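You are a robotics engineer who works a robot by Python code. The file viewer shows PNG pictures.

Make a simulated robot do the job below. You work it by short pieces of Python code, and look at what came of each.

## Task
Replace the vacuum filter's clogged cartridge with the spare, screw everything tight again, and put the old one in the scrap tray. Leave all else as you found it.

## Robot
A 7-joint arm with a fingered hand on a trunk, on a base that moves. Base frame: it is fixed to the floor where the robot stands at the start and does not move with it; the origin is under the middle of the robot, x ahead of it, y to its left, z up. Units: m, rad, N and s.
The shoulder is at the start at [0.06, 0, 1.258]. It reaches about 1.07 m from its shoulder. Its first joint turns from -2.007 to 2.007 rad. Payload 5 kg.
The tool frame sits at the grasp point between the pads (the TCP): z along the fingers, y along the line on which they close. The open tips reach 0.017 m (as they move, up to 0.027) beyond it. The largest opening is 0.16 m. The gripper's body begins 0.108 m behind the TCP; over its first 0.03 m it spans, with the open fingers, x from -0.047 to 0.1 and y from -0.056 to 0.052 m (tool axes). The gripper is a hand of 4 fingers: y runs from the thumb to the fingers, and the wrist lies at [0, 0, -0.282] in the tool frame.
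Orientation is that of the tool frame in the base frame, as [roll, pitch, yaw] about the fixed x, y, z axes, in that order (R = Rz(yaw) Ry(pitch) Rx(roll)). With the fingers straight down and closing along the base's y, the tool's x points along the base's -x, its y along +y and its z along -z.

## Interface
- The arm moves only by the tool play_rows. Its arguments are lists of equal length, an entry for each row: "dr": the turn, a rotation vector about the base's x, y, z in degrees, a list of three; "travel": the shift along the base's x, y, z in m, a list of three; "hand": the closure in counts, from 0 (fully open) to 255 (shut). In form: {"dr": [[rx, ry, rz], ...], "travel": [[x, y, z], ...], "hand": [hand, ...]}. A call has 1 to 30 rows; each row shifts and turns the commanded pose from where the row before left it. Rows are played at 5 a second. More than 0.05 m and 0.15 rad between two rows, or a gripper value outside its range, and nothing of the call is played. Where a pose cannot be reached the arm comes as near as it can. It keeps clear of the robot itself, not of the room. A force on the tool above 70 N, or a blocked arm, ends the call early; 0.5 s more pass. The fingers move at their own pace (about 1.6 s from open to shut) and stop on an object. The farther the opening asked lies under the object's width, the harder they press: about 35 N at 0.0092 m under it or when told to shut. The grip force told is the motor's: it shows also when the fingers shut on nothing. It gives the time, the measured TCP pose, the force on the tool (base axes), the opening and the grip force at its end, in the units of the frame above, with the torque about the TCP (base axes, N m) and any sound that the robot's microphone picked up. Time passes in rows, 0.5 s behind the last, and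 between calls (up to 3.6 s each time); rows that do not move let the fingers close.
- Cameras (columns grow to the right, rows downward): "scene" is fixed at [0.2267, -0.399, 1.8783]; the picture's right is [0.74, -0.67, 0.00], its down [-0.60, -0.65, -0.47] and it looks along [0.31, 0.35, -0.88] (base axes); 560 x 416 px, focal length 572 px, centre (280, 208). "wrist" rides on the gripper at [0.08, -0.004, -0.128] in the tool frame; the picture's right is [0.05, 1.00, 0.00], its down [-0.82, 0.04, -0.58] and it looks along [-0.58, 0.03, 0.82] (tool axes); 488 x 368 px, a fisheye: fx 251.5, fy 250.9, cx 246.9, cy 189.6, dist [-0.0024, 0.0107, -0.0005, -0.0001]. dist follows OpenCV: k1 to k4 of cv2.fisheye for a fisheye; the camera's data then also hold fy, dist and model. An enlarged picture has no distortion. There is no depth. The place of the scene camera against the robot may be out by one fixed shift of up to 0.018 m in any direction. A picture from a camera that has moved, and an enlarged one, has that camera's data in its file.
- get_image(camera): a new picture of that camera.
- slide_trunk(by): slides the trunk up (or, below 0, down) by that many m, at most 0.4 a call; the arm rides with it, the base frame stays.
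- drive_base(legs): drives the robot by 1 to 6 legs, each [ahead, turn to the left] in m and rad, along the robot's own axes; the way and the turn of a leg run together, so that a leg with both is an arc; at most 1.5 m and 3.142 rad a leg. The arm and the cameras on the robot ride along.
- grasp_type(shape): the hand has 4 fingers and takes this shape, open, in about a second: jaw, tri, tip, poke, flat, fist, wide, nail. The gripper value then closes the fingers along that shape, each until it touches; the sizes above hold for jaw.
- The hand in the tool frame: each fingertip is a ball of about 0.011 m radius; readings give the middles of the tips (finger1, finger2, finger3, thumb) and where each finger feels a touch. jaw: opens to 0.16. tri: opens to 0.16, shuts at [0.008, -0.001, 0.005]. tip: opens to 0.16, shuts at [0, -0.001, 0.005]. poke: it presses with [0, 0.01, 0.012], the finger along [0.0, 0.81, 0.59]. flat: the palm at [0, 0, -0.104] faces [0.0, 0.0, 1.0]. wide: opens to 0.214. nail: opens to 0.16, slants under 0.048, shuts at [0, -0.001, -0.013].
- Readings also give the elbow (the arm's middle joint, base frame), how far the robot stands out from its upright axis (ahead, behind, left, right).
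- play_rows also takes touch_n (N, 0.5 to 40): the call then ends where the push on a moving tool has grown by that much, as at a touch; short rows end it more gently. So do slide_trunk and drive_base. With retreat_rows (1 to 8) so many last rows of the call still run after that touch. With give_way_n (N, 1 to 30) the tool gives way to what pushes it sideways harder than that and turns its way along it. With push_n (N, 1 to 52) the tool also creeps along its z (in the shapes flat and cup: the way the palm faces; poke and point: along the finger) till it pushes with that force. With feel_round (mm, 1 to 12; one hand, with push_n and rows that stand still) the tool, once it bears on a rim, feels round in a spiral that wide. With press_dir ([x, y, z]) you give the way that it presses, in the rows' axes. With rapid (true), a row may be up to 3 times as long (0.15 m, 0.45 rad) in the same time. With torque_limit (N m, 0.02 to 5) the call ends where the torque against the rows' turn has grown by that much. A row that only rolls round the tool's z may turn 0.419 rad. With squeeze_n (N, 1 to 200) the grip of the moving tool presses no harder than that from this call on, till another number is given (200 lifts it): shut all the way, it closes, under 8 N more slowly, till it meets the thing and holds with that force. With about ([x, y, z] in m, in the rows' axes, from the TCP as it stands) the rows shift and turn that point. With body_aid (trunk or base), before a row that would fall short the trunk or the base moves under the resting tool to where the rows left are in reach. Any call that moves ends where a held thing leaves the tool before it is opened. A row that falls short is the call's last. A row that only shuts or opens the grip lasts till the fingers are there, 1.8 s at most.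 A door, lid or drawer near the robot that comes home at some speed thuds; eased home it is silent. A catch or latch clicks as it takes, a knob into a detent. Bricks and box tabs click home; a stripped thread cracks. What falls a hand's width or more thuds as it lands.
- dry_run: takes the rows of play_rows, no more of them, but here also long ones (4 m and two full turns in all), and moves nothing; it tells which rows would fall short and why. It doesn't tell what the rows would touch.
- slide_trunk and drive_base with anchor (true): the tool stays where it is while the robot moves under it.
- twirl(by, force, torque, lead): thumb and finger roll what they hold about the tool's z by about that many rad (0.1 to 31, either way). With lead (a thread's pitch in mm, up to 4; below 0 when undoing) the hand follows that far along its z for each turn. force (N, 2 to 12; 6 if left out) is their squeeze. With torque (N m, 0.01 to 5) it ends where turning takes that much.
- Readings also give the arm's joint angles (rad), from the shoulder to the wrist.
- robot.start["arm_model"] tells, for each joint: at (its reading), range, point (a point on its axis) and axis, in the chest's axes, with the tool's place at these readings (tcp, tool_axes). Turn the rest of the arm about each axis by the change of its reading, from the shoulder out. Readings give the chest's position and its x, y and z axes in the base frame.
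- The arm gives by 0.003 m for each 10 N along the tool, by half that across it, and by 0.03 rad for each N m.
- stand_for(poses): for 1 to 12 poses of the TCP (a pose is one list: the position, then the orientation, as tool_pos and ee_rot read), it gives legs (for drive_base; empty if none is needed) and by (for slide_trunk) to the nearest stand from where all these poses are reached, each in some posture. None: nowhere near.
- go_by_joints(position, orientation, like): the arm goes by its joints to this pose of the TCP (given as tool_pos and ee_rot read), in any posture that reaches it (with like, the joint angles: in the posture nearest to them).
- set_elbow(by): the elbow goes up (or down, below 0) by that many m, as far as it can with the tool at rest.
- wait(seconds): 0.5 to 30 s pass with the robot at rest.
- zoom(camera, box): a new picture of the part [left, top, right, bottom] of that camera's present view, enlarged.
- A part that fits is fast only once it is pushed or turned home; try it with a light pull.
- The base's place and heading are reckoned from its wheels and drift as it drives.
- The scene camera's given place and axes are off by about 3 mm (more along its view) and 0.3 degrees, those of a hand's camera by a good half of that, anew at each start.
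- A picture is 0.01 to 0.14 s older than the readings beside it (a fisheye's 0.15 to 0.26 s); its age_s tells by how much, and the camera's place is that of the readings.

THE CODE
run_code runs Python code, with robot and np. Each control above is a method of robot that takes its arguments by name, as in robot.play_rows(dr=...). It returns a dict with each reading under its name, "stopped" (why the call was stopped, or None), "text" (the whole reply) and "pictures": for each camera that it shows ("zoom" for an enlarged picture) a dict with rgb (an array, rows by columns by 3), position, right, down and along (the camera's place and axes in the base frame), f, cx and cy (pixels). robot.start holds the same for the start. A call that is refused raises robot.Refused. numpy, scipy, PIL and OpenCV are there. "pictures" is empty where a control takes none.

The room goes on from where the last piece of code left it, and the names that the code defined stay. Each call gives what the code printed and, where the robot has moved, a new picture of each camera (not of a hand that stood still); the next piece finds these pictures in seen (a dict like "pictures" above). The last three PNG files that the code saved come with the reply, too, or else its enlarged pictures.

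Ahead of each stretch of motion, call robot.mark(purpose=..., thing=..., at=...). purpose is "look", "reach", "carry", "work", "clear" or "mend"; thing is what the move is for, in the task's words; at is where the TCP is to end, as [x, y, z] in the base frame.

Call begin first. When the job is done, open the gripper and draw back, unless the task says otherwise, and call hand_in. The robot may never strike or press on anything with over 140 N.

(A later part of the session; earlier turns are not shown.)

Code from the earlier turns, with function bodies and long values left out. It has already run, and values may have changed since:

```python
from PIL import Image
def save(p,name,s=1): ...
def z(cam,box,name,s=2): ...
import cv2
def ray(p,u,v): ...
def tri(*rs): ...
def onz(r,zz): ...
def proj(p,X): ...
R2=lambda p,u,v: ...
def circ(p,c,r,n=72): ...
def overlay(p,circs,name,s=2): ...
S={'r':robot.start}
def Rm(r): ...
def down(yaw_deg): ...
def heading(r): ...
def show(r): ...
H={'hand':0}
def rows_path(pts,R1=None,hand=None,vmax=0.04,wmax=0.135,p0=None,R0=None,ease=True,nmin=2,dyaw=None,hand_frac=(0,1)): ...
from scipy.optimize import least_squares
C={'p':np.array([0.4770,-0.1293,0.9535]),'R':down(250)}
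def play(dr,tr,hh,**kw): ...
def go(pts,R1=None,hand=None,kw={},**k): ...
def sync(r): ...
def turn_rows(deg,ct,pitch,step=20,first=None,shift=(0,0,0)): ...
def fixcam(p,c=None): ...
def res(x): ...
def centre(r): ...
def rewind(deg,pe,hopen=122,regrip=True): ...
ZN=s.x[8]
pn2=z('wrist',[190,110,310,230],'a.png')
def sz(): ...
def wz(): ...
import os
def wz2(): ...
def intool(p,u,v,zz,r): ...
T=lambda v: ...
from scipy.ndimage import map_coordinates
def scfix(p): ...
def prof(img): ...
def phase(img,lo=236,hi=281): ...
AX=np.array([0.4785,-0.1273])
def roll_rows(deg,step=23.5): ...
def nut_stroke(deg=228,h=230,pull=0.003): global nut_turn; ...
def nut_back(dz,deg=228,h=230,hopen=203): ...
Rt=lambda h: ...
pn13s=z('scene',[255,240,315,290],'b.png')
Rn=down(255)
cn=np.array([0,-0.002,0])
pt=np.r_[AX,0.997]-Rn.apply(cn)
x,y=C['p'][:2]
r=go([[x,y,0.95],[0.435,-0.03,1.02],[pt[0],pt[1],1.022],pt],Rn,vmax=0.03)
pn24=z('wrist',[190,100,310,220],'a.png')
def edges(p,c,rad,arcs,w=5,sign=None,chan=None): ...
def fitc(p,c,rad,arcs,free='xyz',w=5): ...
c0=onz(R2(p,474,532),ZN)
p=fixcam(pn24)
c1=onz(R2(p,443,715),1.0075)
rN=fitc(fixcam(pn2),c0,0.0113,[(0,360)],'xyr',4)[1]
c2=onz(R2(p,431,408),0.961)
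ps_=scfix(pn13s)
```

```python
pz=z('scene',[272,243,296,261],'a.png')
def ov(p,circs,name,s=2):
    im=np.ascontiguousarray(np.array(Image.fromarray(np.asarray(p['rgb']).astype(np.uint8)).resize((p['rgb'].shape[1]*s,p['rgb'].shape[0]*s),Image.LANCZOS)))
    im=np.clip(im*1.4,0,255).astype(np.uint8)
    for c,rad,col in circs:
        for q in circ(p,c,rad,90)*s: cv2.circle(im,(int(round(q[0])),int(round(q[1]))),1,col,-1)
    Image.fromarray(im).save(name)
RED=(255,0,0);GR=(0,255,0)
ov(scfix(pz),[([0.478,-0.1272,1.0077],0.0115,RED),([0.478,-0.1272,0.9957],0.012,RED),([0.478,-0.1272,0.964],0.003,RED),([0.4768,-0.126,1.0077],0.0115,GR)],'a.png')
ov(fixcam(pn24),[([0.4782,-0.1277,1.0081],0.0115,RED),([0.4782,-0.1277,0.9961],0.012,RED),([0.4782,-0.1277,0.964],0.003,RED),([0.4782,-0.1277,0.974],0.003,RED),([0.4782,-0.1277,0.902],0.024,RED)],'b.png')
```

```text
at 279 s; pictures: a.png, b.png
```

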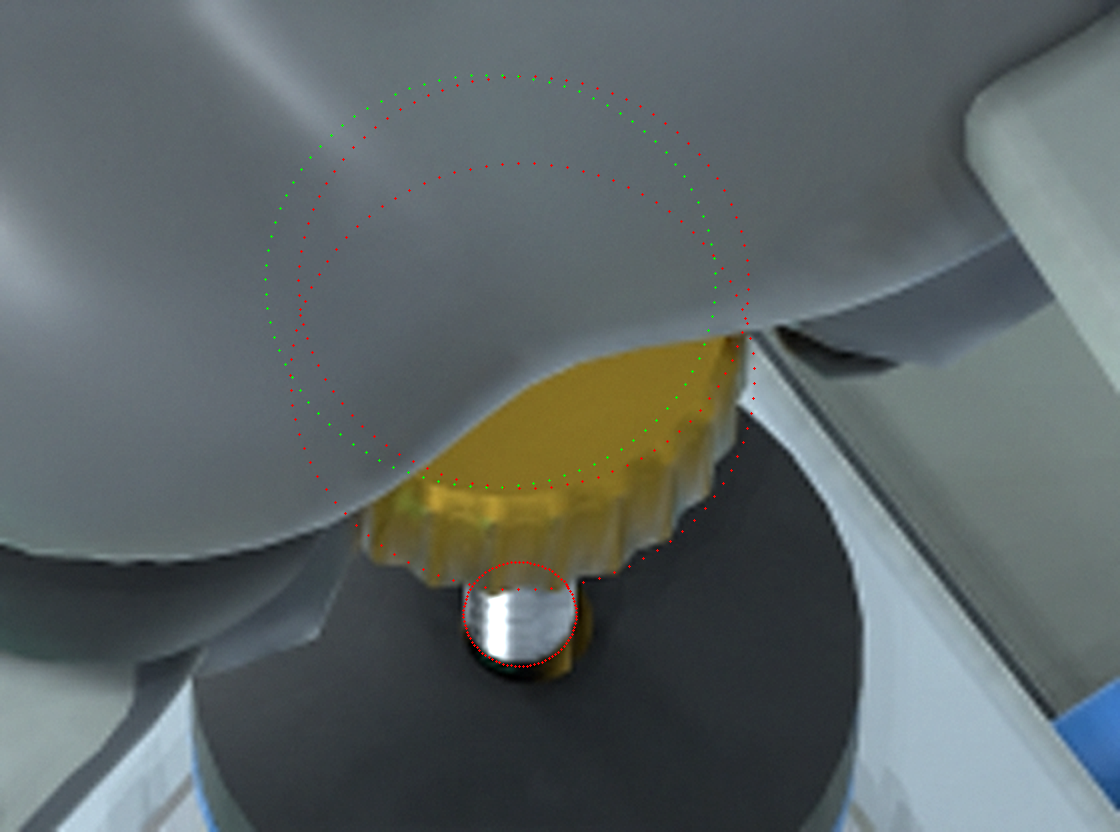

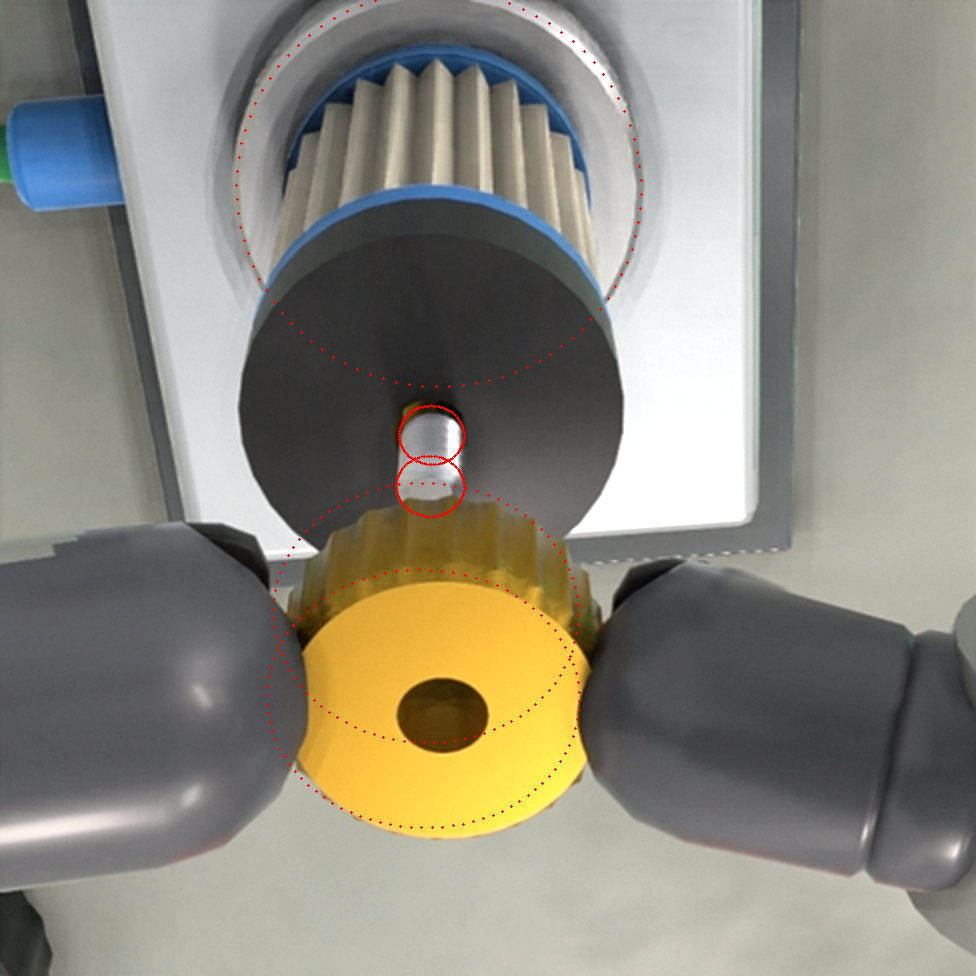

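```python
r=play([[0,0,0]]*3,[[0.0011,-0.0010,-0.006],[0,0,-0.007],[0,0,-0.0045]],[255]*3)
pn25=z('wrist',[190,100,310,220],'b.png');pz=z('scene',[272,246,296,264],'a.png')
p=fixcam(pn25);zt=r['tool_pos'][2]+0.0122
cN=fitc(p,onz(R2(p,443,715),zt),rN,[(200,310),(20,130)],'xyz',4)[0]
cC=fitc(p,[0.4781,-0.1282,0.961],0.018,[(150,215),(295,360)],'xy',8)[0]
print(cN,cC,'nut-rod',cN[:2]-cC[:2]-[0.0001,0.0005])
ov(scfix(pz),[([0.478,-0.1272,cN[2]-0.0004],0.0115,RED),([0.478,-0.1272,cN[2]-0.0124],0.0125,RED)],'a.png')
ov(p,[([cC[0]+0.0001,cC[1]+0.0005,cN[2]],0.0115,RED),(cC,0.018,GR)],'b.png')
```

```text
t 280.3 pos [0.4787, -0.1275, 0.9783] rot [3.14, 0.004, -1.832] head -105.0 F [-0.1, 0.2, 0.3] T [0.04, -0.03, -0.03] open 0.019 ff 5.7 
  q [0.904, 0.578, 0.695, 2.162, -0.829, 0.714, -2.81] tips [[0.0296, 0.094, 0.005], [-0.0009, 0.0176, -0.0122], [-0.0296, 0.0944, 0.0038], [0.0006, -0.024, -0.0151]] stopped None
  extra {'touch': [None, [-0.0003, 0.0098, -0.0121], None, [0.0001, -0.0138, -0.014]], "joints allow a turn about the tool's z of": [6.283, -0.349]}
  cmd [ 0.4777 -0.1278  0.9795] meas-cmd [ 0.001   0.0003 -0.0012] [0.245  0.0289 0.0343]
[ 0.4785 -0.1275  0.9902] [ 0.478  -0.1281  0.961 ] nut-rod [0.0004 0.0001]
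at 280 s; pictures: scene, wrist, a.png, b.png
```

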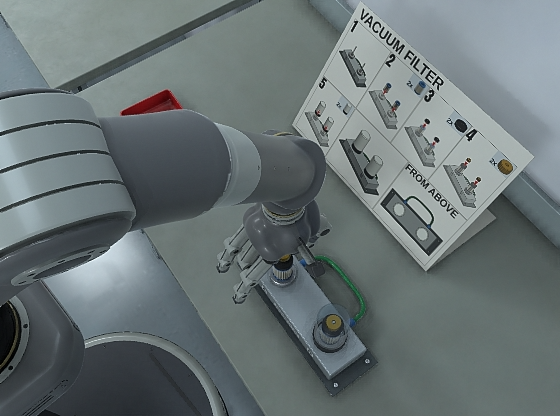

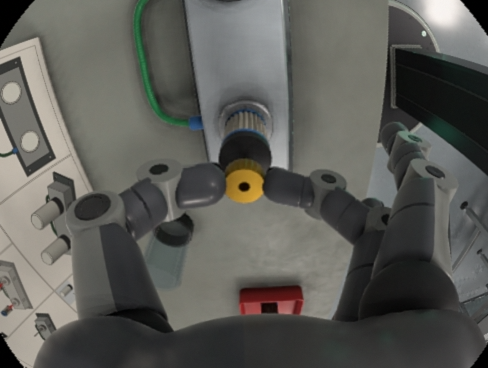

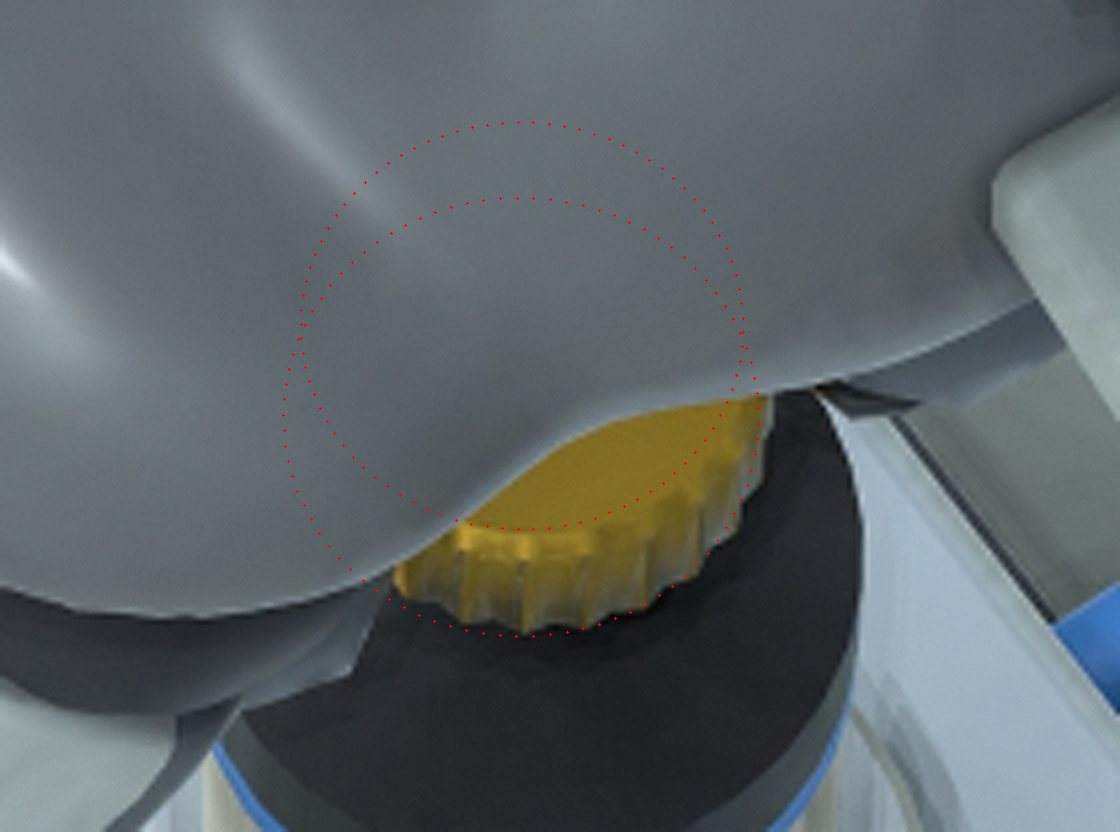

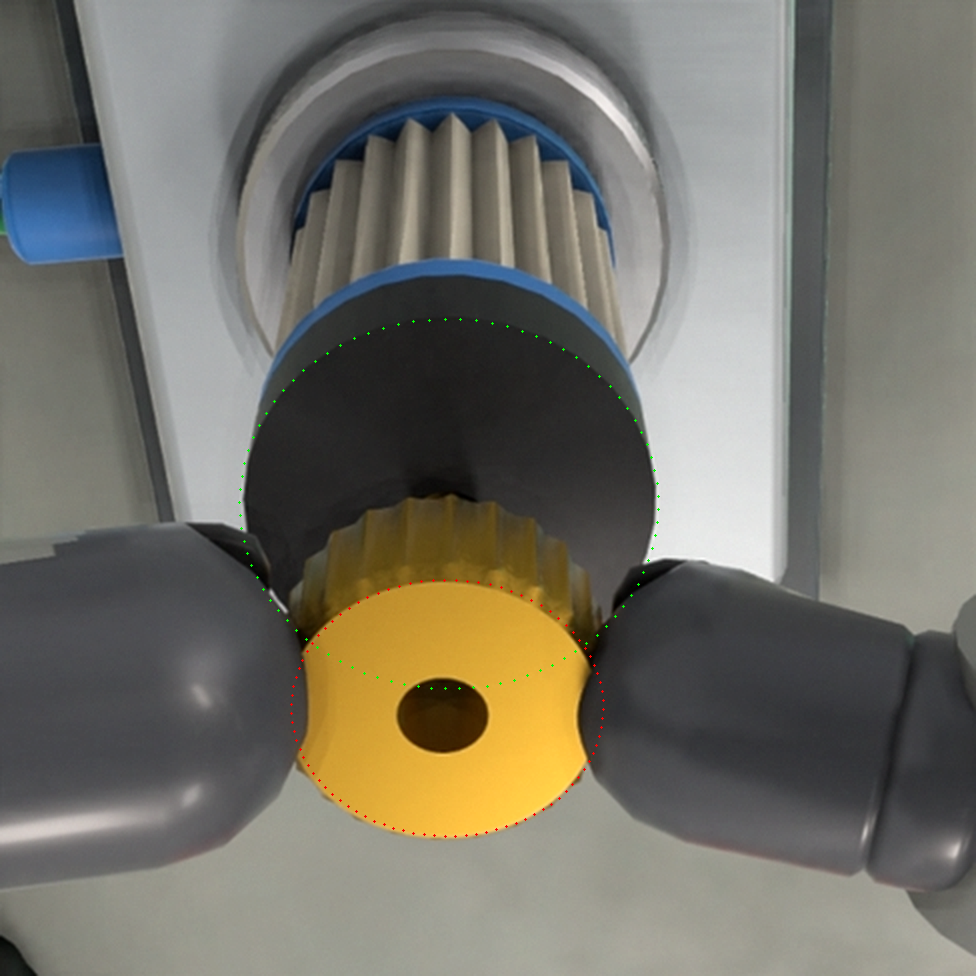

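```python
c0=C['p'].copy()
r=play([[0,0,0]]*8,[[-0.0004,0,-0.002]]+[[0,0,-0.002]]*7,[255]*8,touch_n=2)
def nutfit(r,dzt=0.0122):
    pp=z('wrist',[190,100,310,220],'a.png');p=fixcam(pp);hd=heading(r)
    return pp
pn26=z('wrist',[190,100,310,220],'a.png');pz=z('scene',[272,246,296,264],'b.png')
p=fixcam(pn26);zt=r['tool_pos'][2]+0.0122
print(fitc(p,onz(R2(p,443,715),zt),rN,[(200,310),(20,130)],'xyz',4))
```

```text
t 282.3 pos [0.4781, -0.1272, 0.9677] rot [-3.141, 0.002, -1.832] head -105.0 F [0.7, 1.1, 1.3] T [-0.01, 0.0, 0.03] open 0.019 ff 6.1 
  q [0.883, 0.599, 0.67, 2.164, -0.85, 0.688, -2.779] tips [[0.0296, 0.094, 0.005], [-0.0009, 0.0176, -0.0122], [-0.0296, 0.0944, 0.0038], [0.0006, -0.024, -0.0151]] stopped stopped in row 7: the force on the tool changed by as much as was asked; the commanded pose now lies on the row's line, as far along as the tool got
  extra {'touch': [None, [0.0, 0.0101, -0.0116], None, [0.0001, -0.0138, -0.0138]], "joints allow a turn about the tool's z of": [6.283, -0.349], 'stopped in row 7': "the force on the tool changed by as much as was asked; the commanded pose now lies on the row's line, as far along as the tool got"}
  cmd [ 0.4781 -0.1272  0.9677] meas-cmd [0. 0. 0.] [0. 0. 0.]
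(array([ 0.479 , -0.1273,  0.9809]), np.float64(0.0115195439584766), 0.016, 74)
at 282 s; pictures: scene, wrist, a.png, b.png
```

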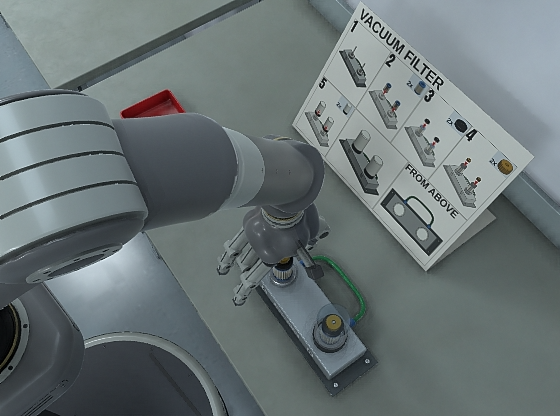

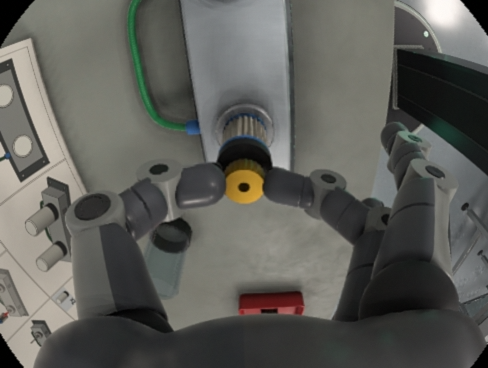

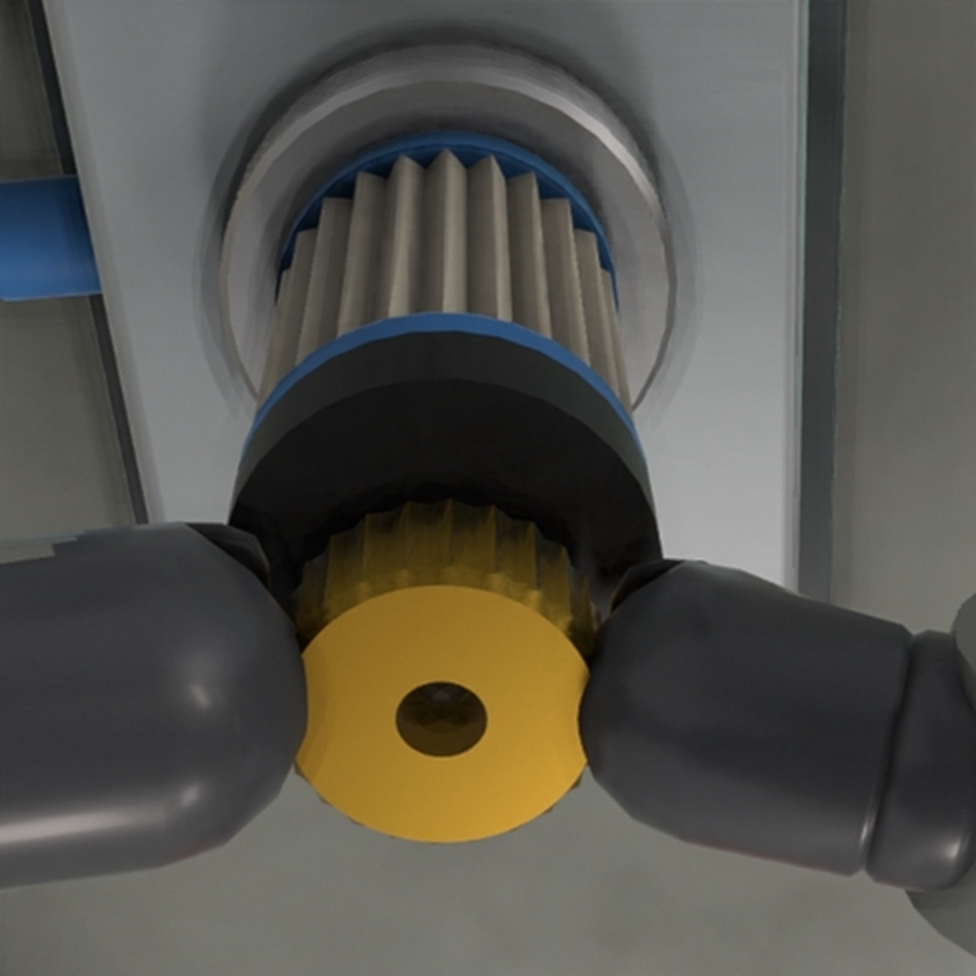

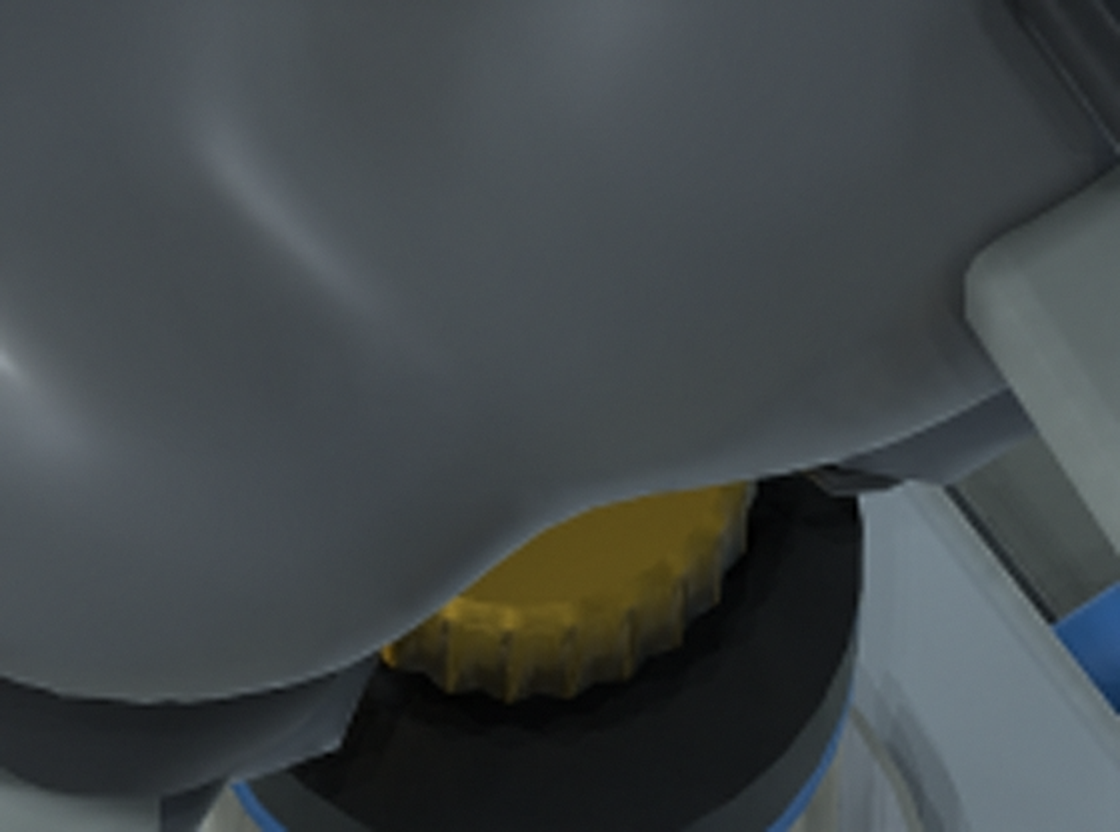

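```python
robot.mark(purpose='work',thing='brass nut (screw on and tighten)',at=[*AX,0.964])
C['p']=np.array([0.4773,-0.1278,0.968]);C['R']=down(255)
cn=np.array([0,-0.002,0]);on_turn=0
dr,tr=turn_rows(-220,cn,0.001,step=18,shift=(0,0,-0.0004))
r=play(dr+[[0,0,0]]*2,tr+[[0,0,0]]*2,[255]*(len(dr)+2),torque_limit=0.2,squeeze_n=9);on_turn+=220
pn27=z('wrist',[190,100,310,220],'a.png');pz=z('scene',[272,246,296,264],'b.png')
```

```text
t 285.5 pos [0.4806, -0.1293, 0.9677] rot [3.137, 0.003, 0.607] head 34.8 F [2.7, 4.7, 0.3] T [-0.07, 0.03, -0.02] open 0.0186 ff 8.9 
  q [0.103, 0.508, -0.218, 2.152, 0.066, 0.581, 0.333] tips [[0.0301, 0.0942, 0.0039], [0.0004, 0.0167, -0.012], [-0.0297, 0.0941, 0.0037], [0.0006, -0.024, -0.0151]] stopped None
  extra {'mean force': [2.16, 3.91, 0.43], 'touch': [None, [-0.0001, 0.0093, -0.0126], None, [0.0002, -0.0146, -0.014]], "joints allow a turn about the tool's z of": [4.189, -4.189]}
  cmd [ 0.4804 -0.13    0.967 ] meas-cmd [0.0002 0.0007 0.0007] [-0.3142 -0.0095 -0.2211]
at 286 s; pictures: scene, wrist, a.png, b.png
```

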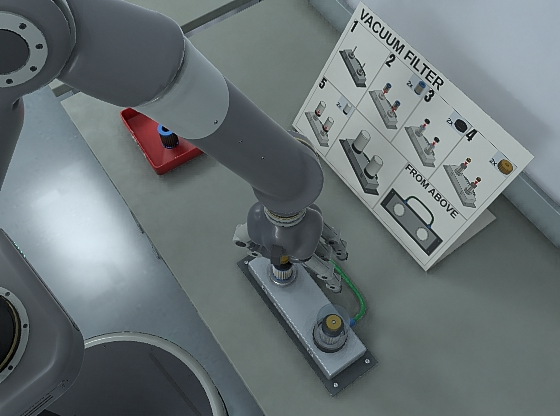

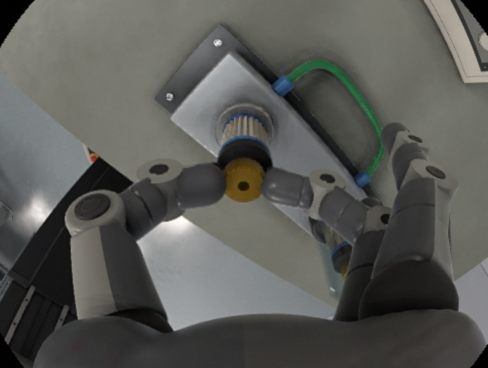

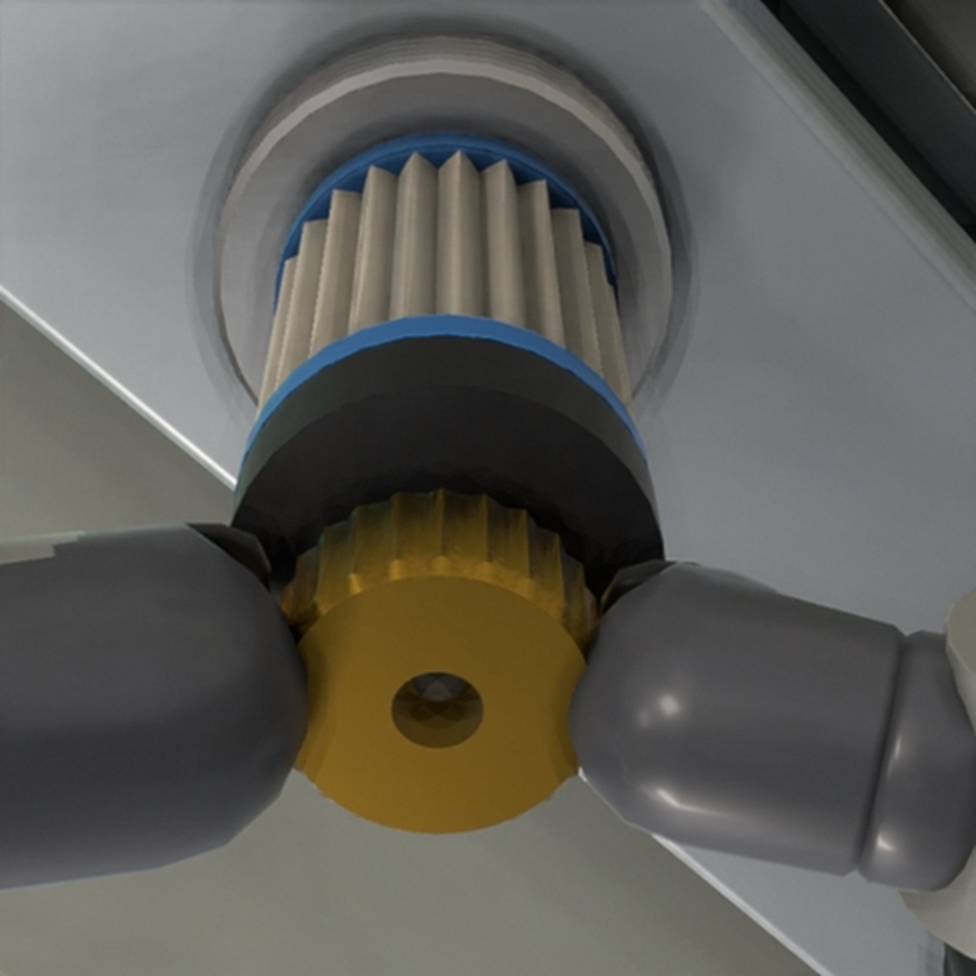

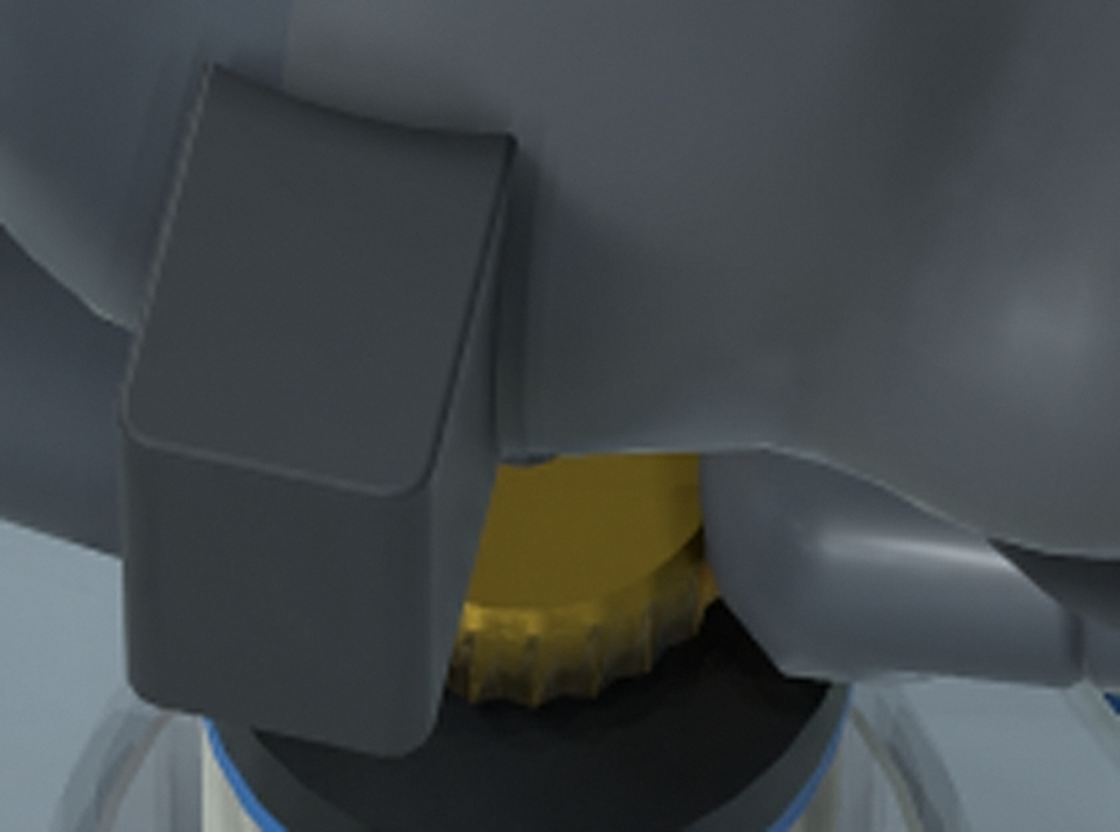

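```python
AXn=np.array([0.4790,-0.1274])
def nut_rewind(deg,hopen=199,h=240,dz=0):
    d=np.r_[AXn-C['p'][:2],dz]
    d2,t2=roll_rows(deg)
    pre=[[0,0,0]]+([[0,0,0]] if np.linalg.norm(d)>2e-4 else [])
    tpre=[[0,0,0]]+([d] if np.linalg.norm(d)>2e-4 else [])
    return play(pre+d2+[[0,0,0]]*2,tpre+t2+[[0,0,0]]*2,[hopen]*(len(pre)+len(d2))+[h]*2,squeeze_n=14)
def nut_on(deg=229,lim=0.2,step=23):
    global on_turn
    h0=heading(S['r'])
    dr,tr=turn_rows(-deg,np.zeros(3),0.001,step=step)
    r=play(dr,tr,[H['hand']]*len(dr),torque_limit=lim)
    on_turn+=(h0-heading(r))%360;print('on',on_turn);return r
ims=[];sims=[]
for i in range(2):
    r=nut_rewind(229)
    r=nut_on()
    ims.append(z('wrist',[210,145,280,215],'t.png',1)['rgb']);sims.append(z('scene',[272,246,296,264],'t.png',1)['rgb'])
    if r['stopped']: break
os.remove('t.png')
Image.fromarray(np.hstack(ims).astype(np.uint8)).save('a.png');Image.fromarray(np.hstack(sims).astype(np.uint8)).save('b.png')
```

```text
t 291.2 pos [0.4784, -0.1268, 0.9664] rot [3.141, 0.006, -1.674] head -95.9 F [-2.0, -0.2, -0.2] T [-0.04, 0.02, -0.03] open 0.018 ff 14.0 
  q [0.906, 0.616, 0.698, 2.161, -0.883, 0.703, -2.916] tips [[0.03, 0.1061, -0.001], [-0.0006, 0.0175, -0.0121], [-0.0298, 0.1054, -0.0015], [0.0006, -0.024, -0.0151]] stopped None
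  extra {'mean force': [-1.44, 0.19, -0.08], 'touch': [None, [0.0006, 0.0109, -0.0125], None, [-0.002, -0.0141, -0.0136]], "joints allow a turn about the tool's z of": [6.283, -0.175]}
  cmd [ 0.479  -0.1274  0.967 ] meas-cmd [-0.0006  0.0006 -0.0006] [ 0.3454 -0.0019  0.087 ]
t 293.8 pos [0.4796, -0.1277, 0.9661] rot [3.14, -0.001, 0.604] head 34.6 F [4.3, -0.5, -0.6] T [-0.02, 0.05, 0.01] open 0.0176 ff 13.7 
  q [0.103, 0.508, -0.216, 2.155, 0.072, 0.576, 0.333] tips [[0.0305, 0.0947, 0.0037], [0.0006, 0.019, -0.0118], [-0.0306, 0.0948, 0.0036], [-0.0007, -0.0233, -0.014]] stopped None
  extra {'touch': [None, [0.0006, 0.0115, -0.0117], None, [-0.001, -0.0123, -0.0134]], "joints allow a turn about the tool's z of": [4.189, -4.189]}
  cmd [ 0.479  -0.1274  0.9664] meas-cmd [ 0.0006 -0.0003 -0.0003] [-0.0422 -0.0991 -0.3934]
on 449.4802142691985
t 298.7 pos [0.4778, -0.1287, 0.9655] rot [-3.139, 0.006, -1.674] head -95.9 F [-0.6, -0.9, 0.4] T [0.02, 0.03, 0.01] open 0.0207 ff 13.9 
  q [0.911, 0.62, 0.703, 2.161, -0.892, 0.702, -2.911] tips [[0.0291, 0.1097, -0.0026], [-0.0003, 0.0192, -0.0128], [-0.03, 0.1097, -0.0025], [0.0001, -0.0237, -0.015]] stopped None
  extra {'mean force': [-0.24, -0.23, 0.23], 'touch': [None, [-0.001, 0.0111, -0.0134], None, [0.0001, -0.014, -0.0145]], "joints allow a turn about the tool's z of": [6.283, -0.175]}
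  cmd [ 0.479  -0.1274  0.9664] meas-cmd [-0.0012 -0.0013 -0.0009] [ 0.3265 -0.1834  0.0864]
t 301.3 pos [0.4796, -0.1284, 0.9643] rot [3.14, -0.001, 0.606] head 34.7 F [2.4, -0.1, 1.6] T [-0.05, 0.0, 0.02] open 0.02 ff 14.4 
  q [0.11, 0.51, -0.209, 2.157, 0.07, 0.571, 0.337] tips [[0.0301, 0.0955, 0.0048], [-0.0007, 0.0192, -0.0116], [-0.03, 0.0952, 0.0049], [0.0003, -0.0229, -0.0148]] stopped None
  extra {'touch': [None, [0.0003, 0.0122, -0.0125], None, [-0.0014, -0.0131, -0.0153]], "joints allow a turn about the tool's z of": [4.189, -4.189]}
  cmd [ 0.479  -0.1274  0.9657] meas-cmd [ 0.0006 -0.001  -0.0014] [-0.0421 -0.0992 -0.2788]
on 678.8458369793708
at 301 s; pictures: scene, wrist, a.png, b.png
```

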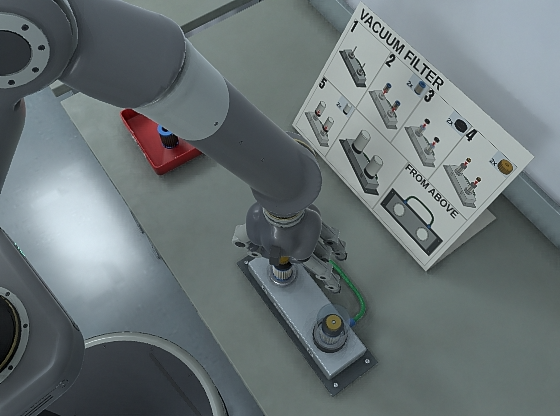

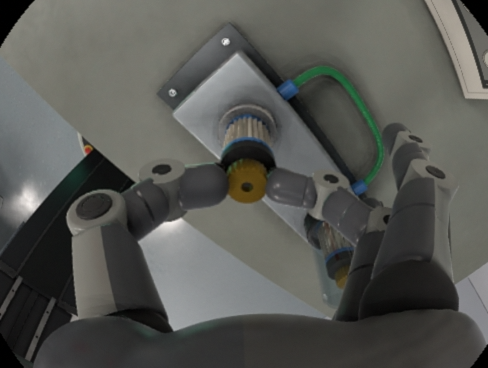

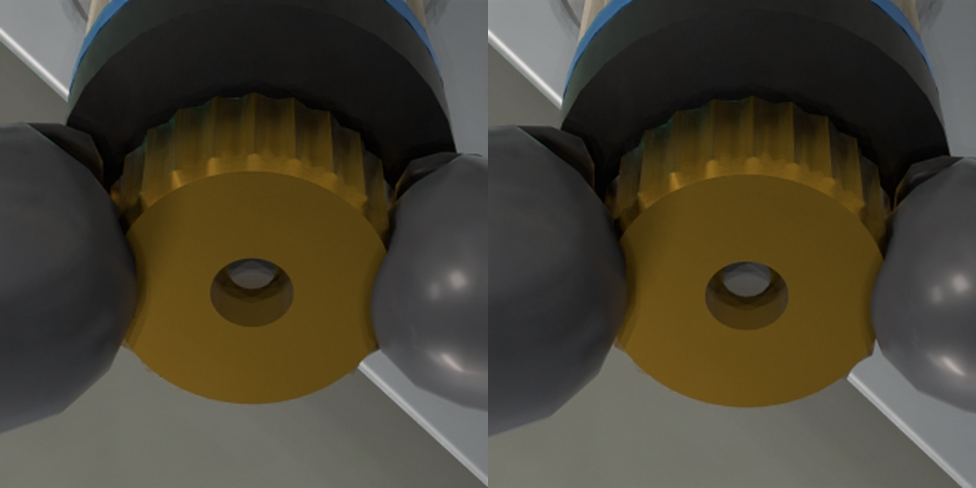

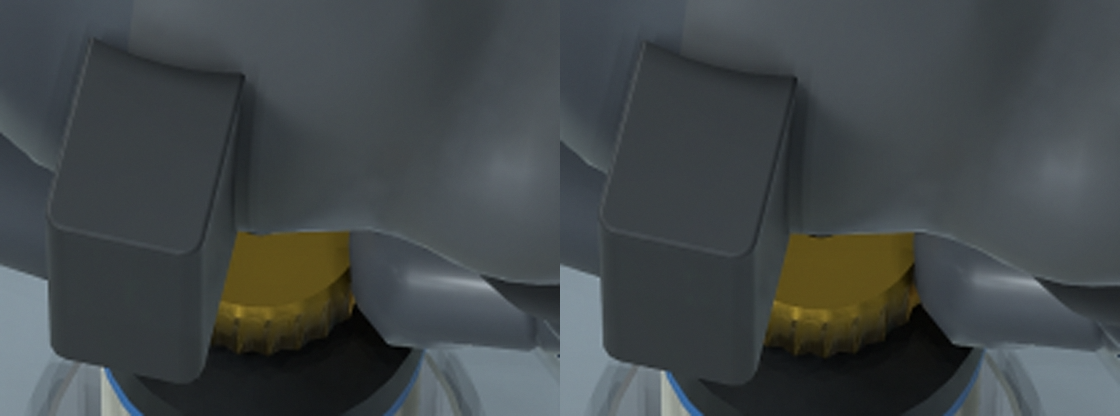

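```python
ims=[]
for i in range(3):
    r=nut_rewind(229,dz=0.0004)
    if any(t is not None and t[2]>-0.009 for t in r['touch']): print('graze');break
    r=nut_on()
    ims.append(z('wrist',[210,145,280,215],'t.png',1)['rgb'])
    if r['stopped']: break
os.remove('t.png')
Image.fromarray(np.hstack(ims).astype(np.uint8)).save('a.png')
```

```text
t 306.4 pos [0.4792, -0.1269, 0.9649] rot [-3.14, 0.002, -1.675] head -96.0 F [0.2, -0.3, -0.4] T [0.02, 0.01, 0.04] open 0.0192 ff 13.5 
  q [0.906, 0.623, 0.7, 2.161, -0.899, 0.702, -2.901] tips [[0.0301, 0.109, -0.0015], [0.0001, 0.019, -0.013], [-0.0301, 0.1092, -0.0013], [0.0003, -0.0229, -0.0148]] stopped None
  extra {'mean force': [0.32, 0.35, 0.05], 'touch': [None, [-0.0009, 0.0103, -0.0132], None, [0.0005, -0.013, -0.0145]], "joints allow a turn about the tool's z of": [6.283, -0.175]}
  cmd [ 0.479  -0.1274  0.9661] meas-cmd [ 0.0002  0.0005 -0.0012] [ 0.1045 -0.1027  0.0295]
t 309.1 pos [0.4806, -0.1274, 0.9647] rot [-3.14, 0.005, 0.6] head 34.4 F [2.8, 1.3, -1.4] T [-0.06, 0.0, 0.0] open 0.0181 ff 14.2 
  q [0.11, 0.513, -0.209, 2.152, 0.065, 0.578, 0.344] tips [[0.03, 0.0945, 0.0044], [0.0, 0.0195, -0.0113], [-0.0304, 0.1004, 0.0032], [0.0003, -0.0221, -0.014]] stopped None
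  extra {'touch': [None, [-0.0008, 0.0107, -0.012], None, [0.0008, -0.013, -0.0132]], "joints allow a turn about the tool's z of": [4.189, -4.189]}
  cmd [ 0.479  -0.1274  0.9655] meas-cmd [ 0.0016  0.     -0.0008] [-0.088   0.2875 -0.6228]
on 908.4979385871086
t 314.2 pos [0.4781, -0.1265, 0.9647] rot [-3.138, 0.007, -1.675] head -96.0 F [0.4, 0.0, 0.7] T [0.0, 0.01, -0.03] open 0.0193 ff 14.7 
  q [0.911, 0.625, 0.703, 2.159, -0.895, 0.698, -2.904] tips [[0.0301, 0.1073, -0.0011], [0.0009, 0.019, -0.0137], [-0.0298, 0.1074, -0.0018], [0.0005, -0.0225, -0.0135]] stopped None
  extra {'mean force': [0.27, 0.12, -0.11], 'touch': [None, [0.0013, 0.0105, -0.0131], None, [-0.0007, -0.0123, -0.0145]], "joints allow a turn about the tool's z of": [6.283, -0.175]}
  cmd [ 0.479  -0.1274  0.9659] meas-cmd [-0.0009  0.0009 -0.0012] [ 0.3774 -0.2465  0.0288]
t 316.8 pos [0.4789, -0.1268, 0.9633] rot [-3.141, 0.004, 0.604] head 34.6 F [2.6, 0.3, -0.4] T [-0.05, 0.03, 0.01] open 0.0187 ff 14.1 
  q [0.108, 0.515, -0.211, 2.152, 0.068, 0.578, 0.339] tips [[0.0302, 0.101, 0.0025], [0.0001, 0.0185, -0.0121], [-0.0308, 0.0932, 0.0049], [-0.0002, -0.0216, -0.0128]] stopped None
  extra {'touch': [None, [0.0008, 0.0125, -0.0123], None, [-0.0007, -0.0114, -0.0144]], "joints allow a turn about the tool's z of": [4.189, -4.189]}
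  cmd [ 0.479  -0.1274  0.9652] meas-cmd [-0.0001  0.0006 -0.0019] [-0.1029  0.2076 -0.3934]
on 1137.920857076794
t 322.1 pos [0.4781, -0.1284, 0.9629] rot [-3.137, 0.003, -1.674] head -95.9 F [-1.3, -0.6, -0.4] T [-0.02, -0.02, -0.01] open 0.0194 ff 14.1 
  q [0.904, 0.621, 0.696, 2.162, -0.902, 0.695, -2.896] tips [[0.0311, 0.1052, -0.0008], [0.0001, 0.0185, -0.0121], [-0.0297, 0.1064, -0.0008], [-0.0002, -0.0239, -0.0156]] stopped None
  extra {'mean force': [-1.22, -0.91, 0.12], 'touch': [None, [-0.0008, 0.0109, -0.0119], None, [-0.001, -0.0142, -0.0146]], "joints allow a turn about the tool's z of": [6.283, -0.175]}
  cmd [ 0.479  -0.1274  0.9656] meas-cmd [-0.0009 -0.001  -0.0027] [ 0.1437 -0.2796  0.0865]
t 324.8 pos [0.48, -0.1284, 0.9639] rot [3.139, 0.0, 0.603] head 34.5 F [3.3, 0.6, 0.2] T [-0.01, 0.02, 0.04] open 0.0182 ff 14.3 
  q [0.108, 0.513, -0.209, 2.155, 0.073, 0.565, 0.337] tips [[0.0295, 0.0951, 0.0038], [0.0001, 0.0185, -0.0121], [-0.0301, 0.0947, 0.0045], [0.0001, -0.0231, -0.0154]] stopped None
  extra {'touch': [None, [0.0015, 0.0112, -0.0125], None, [-0.0011, -0.013, -0.016]], "joints allow a turn about the tool's z of": [4.189, -4.189]}
  cmd [ 0.479  -0.1274  0.965 ] meas-cmd [ 0.001  -0.001  -0.0011] [-0.122  -0.0847 -0.4506]
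on 1367.4583671255054
at 325 s; pictures: scene, wrist, a.png
```

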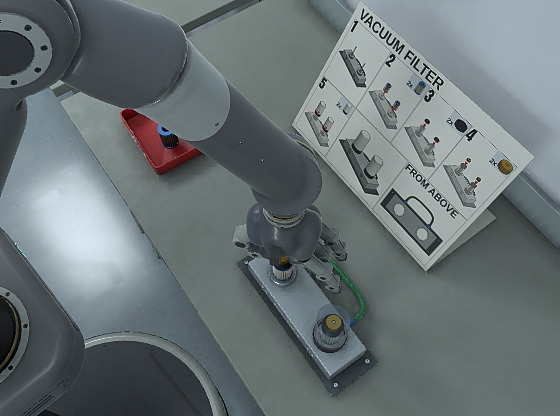

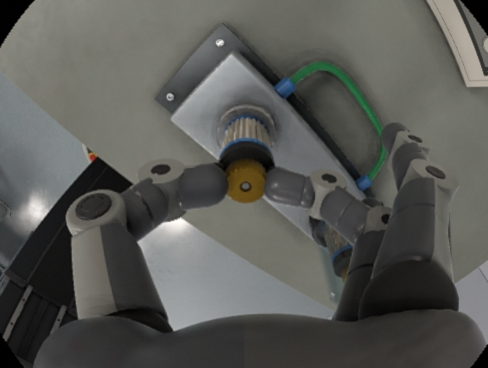

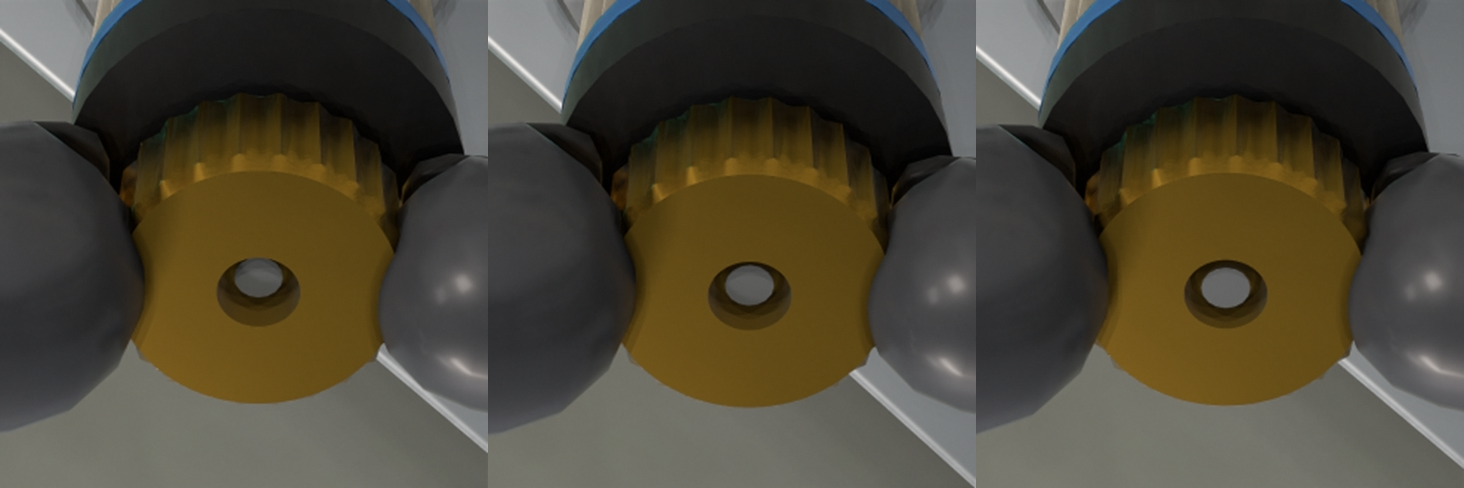

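```python
d2,t2=roll_rows(160)
r=play([[0,0,0]]+d2+[[0,0,0]]*5,[[0,0,0]]+t2+[[0,0,0]]*5,[199]*(1+len(d2))+[255]*5,squeeze_n=200)
ims=[z('wrist',[210,145,280,215],'t.png',1)['rgb']]
if r['finger_force']>20:
    r=nut_on(150,lim=0.22,step=7)
    ims.append(z('wrist',[210,145,280,215],'t.png',1)['rgb'])
os.remove('t.png')
Image.fromarray(np.hstack(ims).astype(np.uint8)).save('a.png')
```

```text
t 329.9 pos [0.4785, -0.127, 0.9625] rot [-3.139, 0.008, -2.875] head -164.7 F [-1.0, 2.5, 0.0] T [0.01, -0.02, 0.02] open 0.0174 ff 34.2 
  q [0.702, 0.55, 0.459, 2.164, -0.635, 0.602, -1.868] tips [[0.0303, 0.0995, 0.0029], [-0.0006, 0.0197, -0.0128], [-0.0301, 0.1005, 0.0032], [0.0002, -0.0227, -0.0145]] stopped None
  extra {'mean force': [-0.82, 1.92, -0.03], 'touch': [None, [-0.001, 0.0129, -0.0133], None, [0.0014, -0.0135, -0.0147]], "joints allow a turn about the tool's z of": [6.283, -1.396]}
  cmd [ 0.479  -0.1274  0.965 ] meas-cmd [-0.0005  0.0004 -0.0025] [-0.0237 -0.4813  0.274 ]
t 335.9 pos [0.48, -0.1273, 0.9625] rot [3.138, 0.003, 0.848] head 48.6 F [0.0, 0.8, 1.0] T [-0.06, -0.05, 0.18] open 0.0174 ff 34.7 
  q [0.157, 0.511, -0.15, 2.155, 0.009, 0.559, 0.155] tips [[0.0302, 0.0951, 0.0044], [-0.0006, 0.0186, -0.0117], [-0.0302, 0.0957, 0.0056], [0.0002, -0.0227, -0.0145]] stopped stopped in row 23: the torque grew by the amount asked; the commanded pose is now the measured one
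  extra {'touch': [None, [-0.0014, 0.0122, -0.0117], None, [0.0006, -0.0128, -0.0151]], "joints allow a turn about the tool's z of": [4.363, -4.014], 'stopped in row 23': 'the torque grew by the amount asked; the commanded pose is now the measured one'}
  cmd [ 0.48   -0.1273  0.9625] meas-cmd [0. 0. 0.] [0. 0. 0.]
on 1514.1461799982999
at 336 s; pictures: scene, wrist, a.png
```

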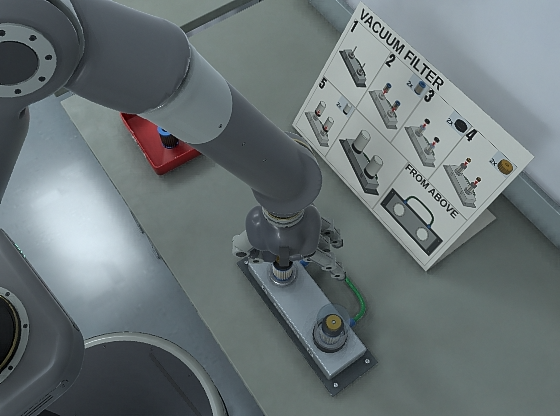

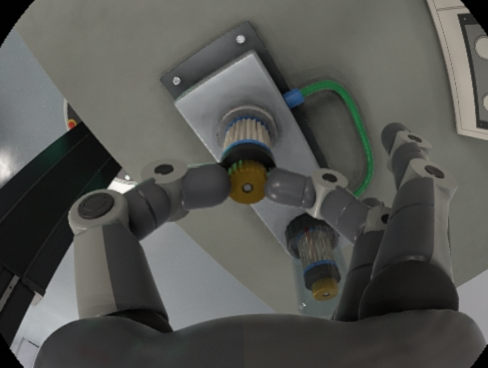

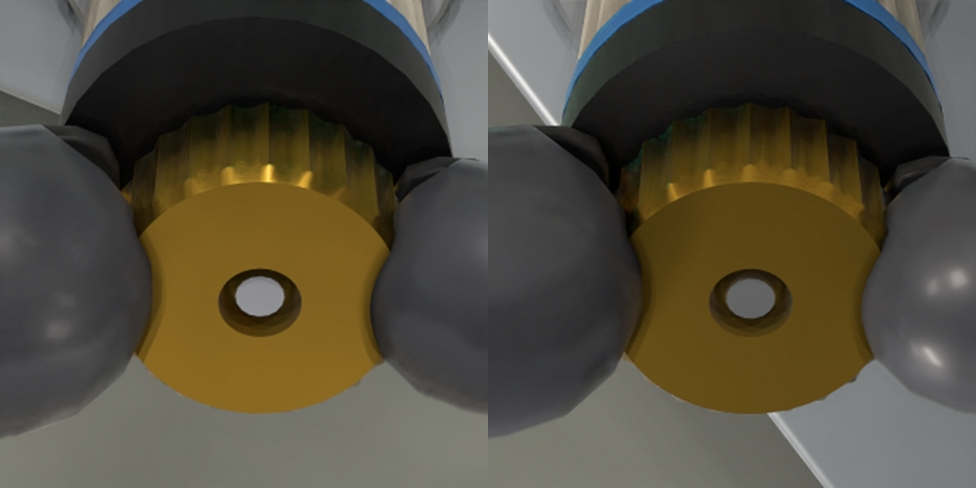

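```python
r=play([[0,0,0]]+[[0,0,17]]*2+[[0,0,0]]*5,[[0,0,0],[-0.0007,0,0.0005]]+[[0,0,0]]*6,[201]*3+[255]*5)
if r['finger_force']<33: r=play([[0,0,0]]*2,[[0,0,0]]*2,[255]*2)
def wk(): return z('wrist',[210,145,280,215],'t.png',1)['rgb']
ims=[wk()];sims=[sz()]
for a in (8,5,5):
    r=play([[0,0,-a],[0,0,0]],[[0,0,0]]*2,[255]*2);ims.append(wk());sims.append(sz())
    if r['torque'][2]>0.45: break
os.remove('t.png')
Image.fromarray(np.hstack(ims).astype(np.uint8)).save('a.png');Image.fromarray(np.hstack(sims).astype(np.uint8)).save('b.png')
```

```text
t 339.9 pos [0.4802, -0.126, 0.9617] rot [3.137, 0.002, 1.446] head 82.8 F [0.8, 2.0, -0.5] T [0.02, 0.0, 0.06] open 0.0183 ff 34.7 
  q [0.284, 0.506, -0.003, 2.161, -0.143, 0.546, -0.3] tips [[0.0307, 0.0986, 0.0028], [0.0001, 0.0191, -0.0129], [-0.0292, 0.1028, 0.0018], [0.0002, -0.0227, -0.0145]] stopped None
  extra {'mean force': [2.05, 1.43, -0.11], 'touch': [None, [-0.0021, 0.0124, -0.0129], None, [-0.0012, -0.0129, -0.0143]], "joints allow a turn about the tool's z of": [5.061, -3.316]}
  cmd [ 0.4793 -0.1273  0.963 ] meas-cmd [ 0.0009  0.0013 -0.0013] [ 0.0496 -0.0641  0.263 ]
t 340.5 pos [0.4805, -0.1244, 0.9625] rot [3.14, 0.004, 1.306] head 74.8 F [4.5, 4.8, 0.0] T [-0.08, 0.03, 0.1] open 0.0177 ff 35.2 
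  q [0.251, 0.506, -0.04, 2.159, -0.108, 0.55, -0.19] tips [[0.0301, 0.0936, 0.0036], [0.0006, 0.0175, -0.0127], [-0.0292, 0.1028, 0.0018], [0.0002, -0.0227, -0.0145]] stopped None
  extra {'touch': [None, [-0.0031, 0.0115, -0.0126], None, [-0.0014, -0.0127, -0.0146]], "joints allow a turn about the tool's z of": [4.887, -3.491]}
  cmd [ 0.4793 -0.1273  0.963 ] meas-cmd [ 0.0012  0.0029 -0.0005] [-0.025   0.1256  0.2411]
t 341.0 pos [0.4808, -0.1242, 0.9625] rot [3.136, 0.001, 1.226] head 70.2 F [5.8, 6.3, 0.2] T [-0.08, 0.08, 0.17] open 0.0176 ff 34.5 
  q [0.237, 0.506, -0.056, 2.161, -0.08, 0.545, -0.131] tips [[0.0301, 0.0936, 0.0036], [0.0005, 0.0188, -0.0133], [-0.0292, 0.1028, 0.0018], [-0.0007, -0.021, -0.0161]] stopped None
  extra {'touch': [None, [-0.0019, 0.0117, -0.0126], None, [-0.0019, -0.012, -0.015]], "joints allow a turn about the tool's z of": [4.712, -3.665]}
  cmd [ 0.4793 -0.1273  0.963 ] meas-cmd [ 0.0015  0.0031 -0.0005] [ 0.0683 -0.147   0.658 ]
t 341.4 pos [0.4809, -0.1246, 0.9626] rot [3.136, 0.003, 1.14] head 65.3 F [4.5, 4.1, 0.3] T [-0.06, 0.05, 0.2] open 0.0175 ff 35.6 
  q [0.215, 0.506, -0.08, 2.159, -0.063, 0.546, -0.061] tips [[0.0301, 0.0936, 0.0036], [0.0005, 0.0188, -0.0133], [-0.0292, 0.1028, 0.0018], [-0.0007, -0.021, -0.0161]] stopped None
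  extra {'touch': [None, [-0.0011, 0.0122, -0.0127], None, [-0.0009, -0.0122, -0.0149]], "joints allow a turn about the tool's z of": [4.712, -3.665]}
  cmd [ 0.4793 -0.1273  0.963 ] meas-cmd [ 0.0016  0.0027 -0.0004] [-0.0485 -0.1038  0.7307]
at 341 s; pictures: scene, wrist, a.png
```

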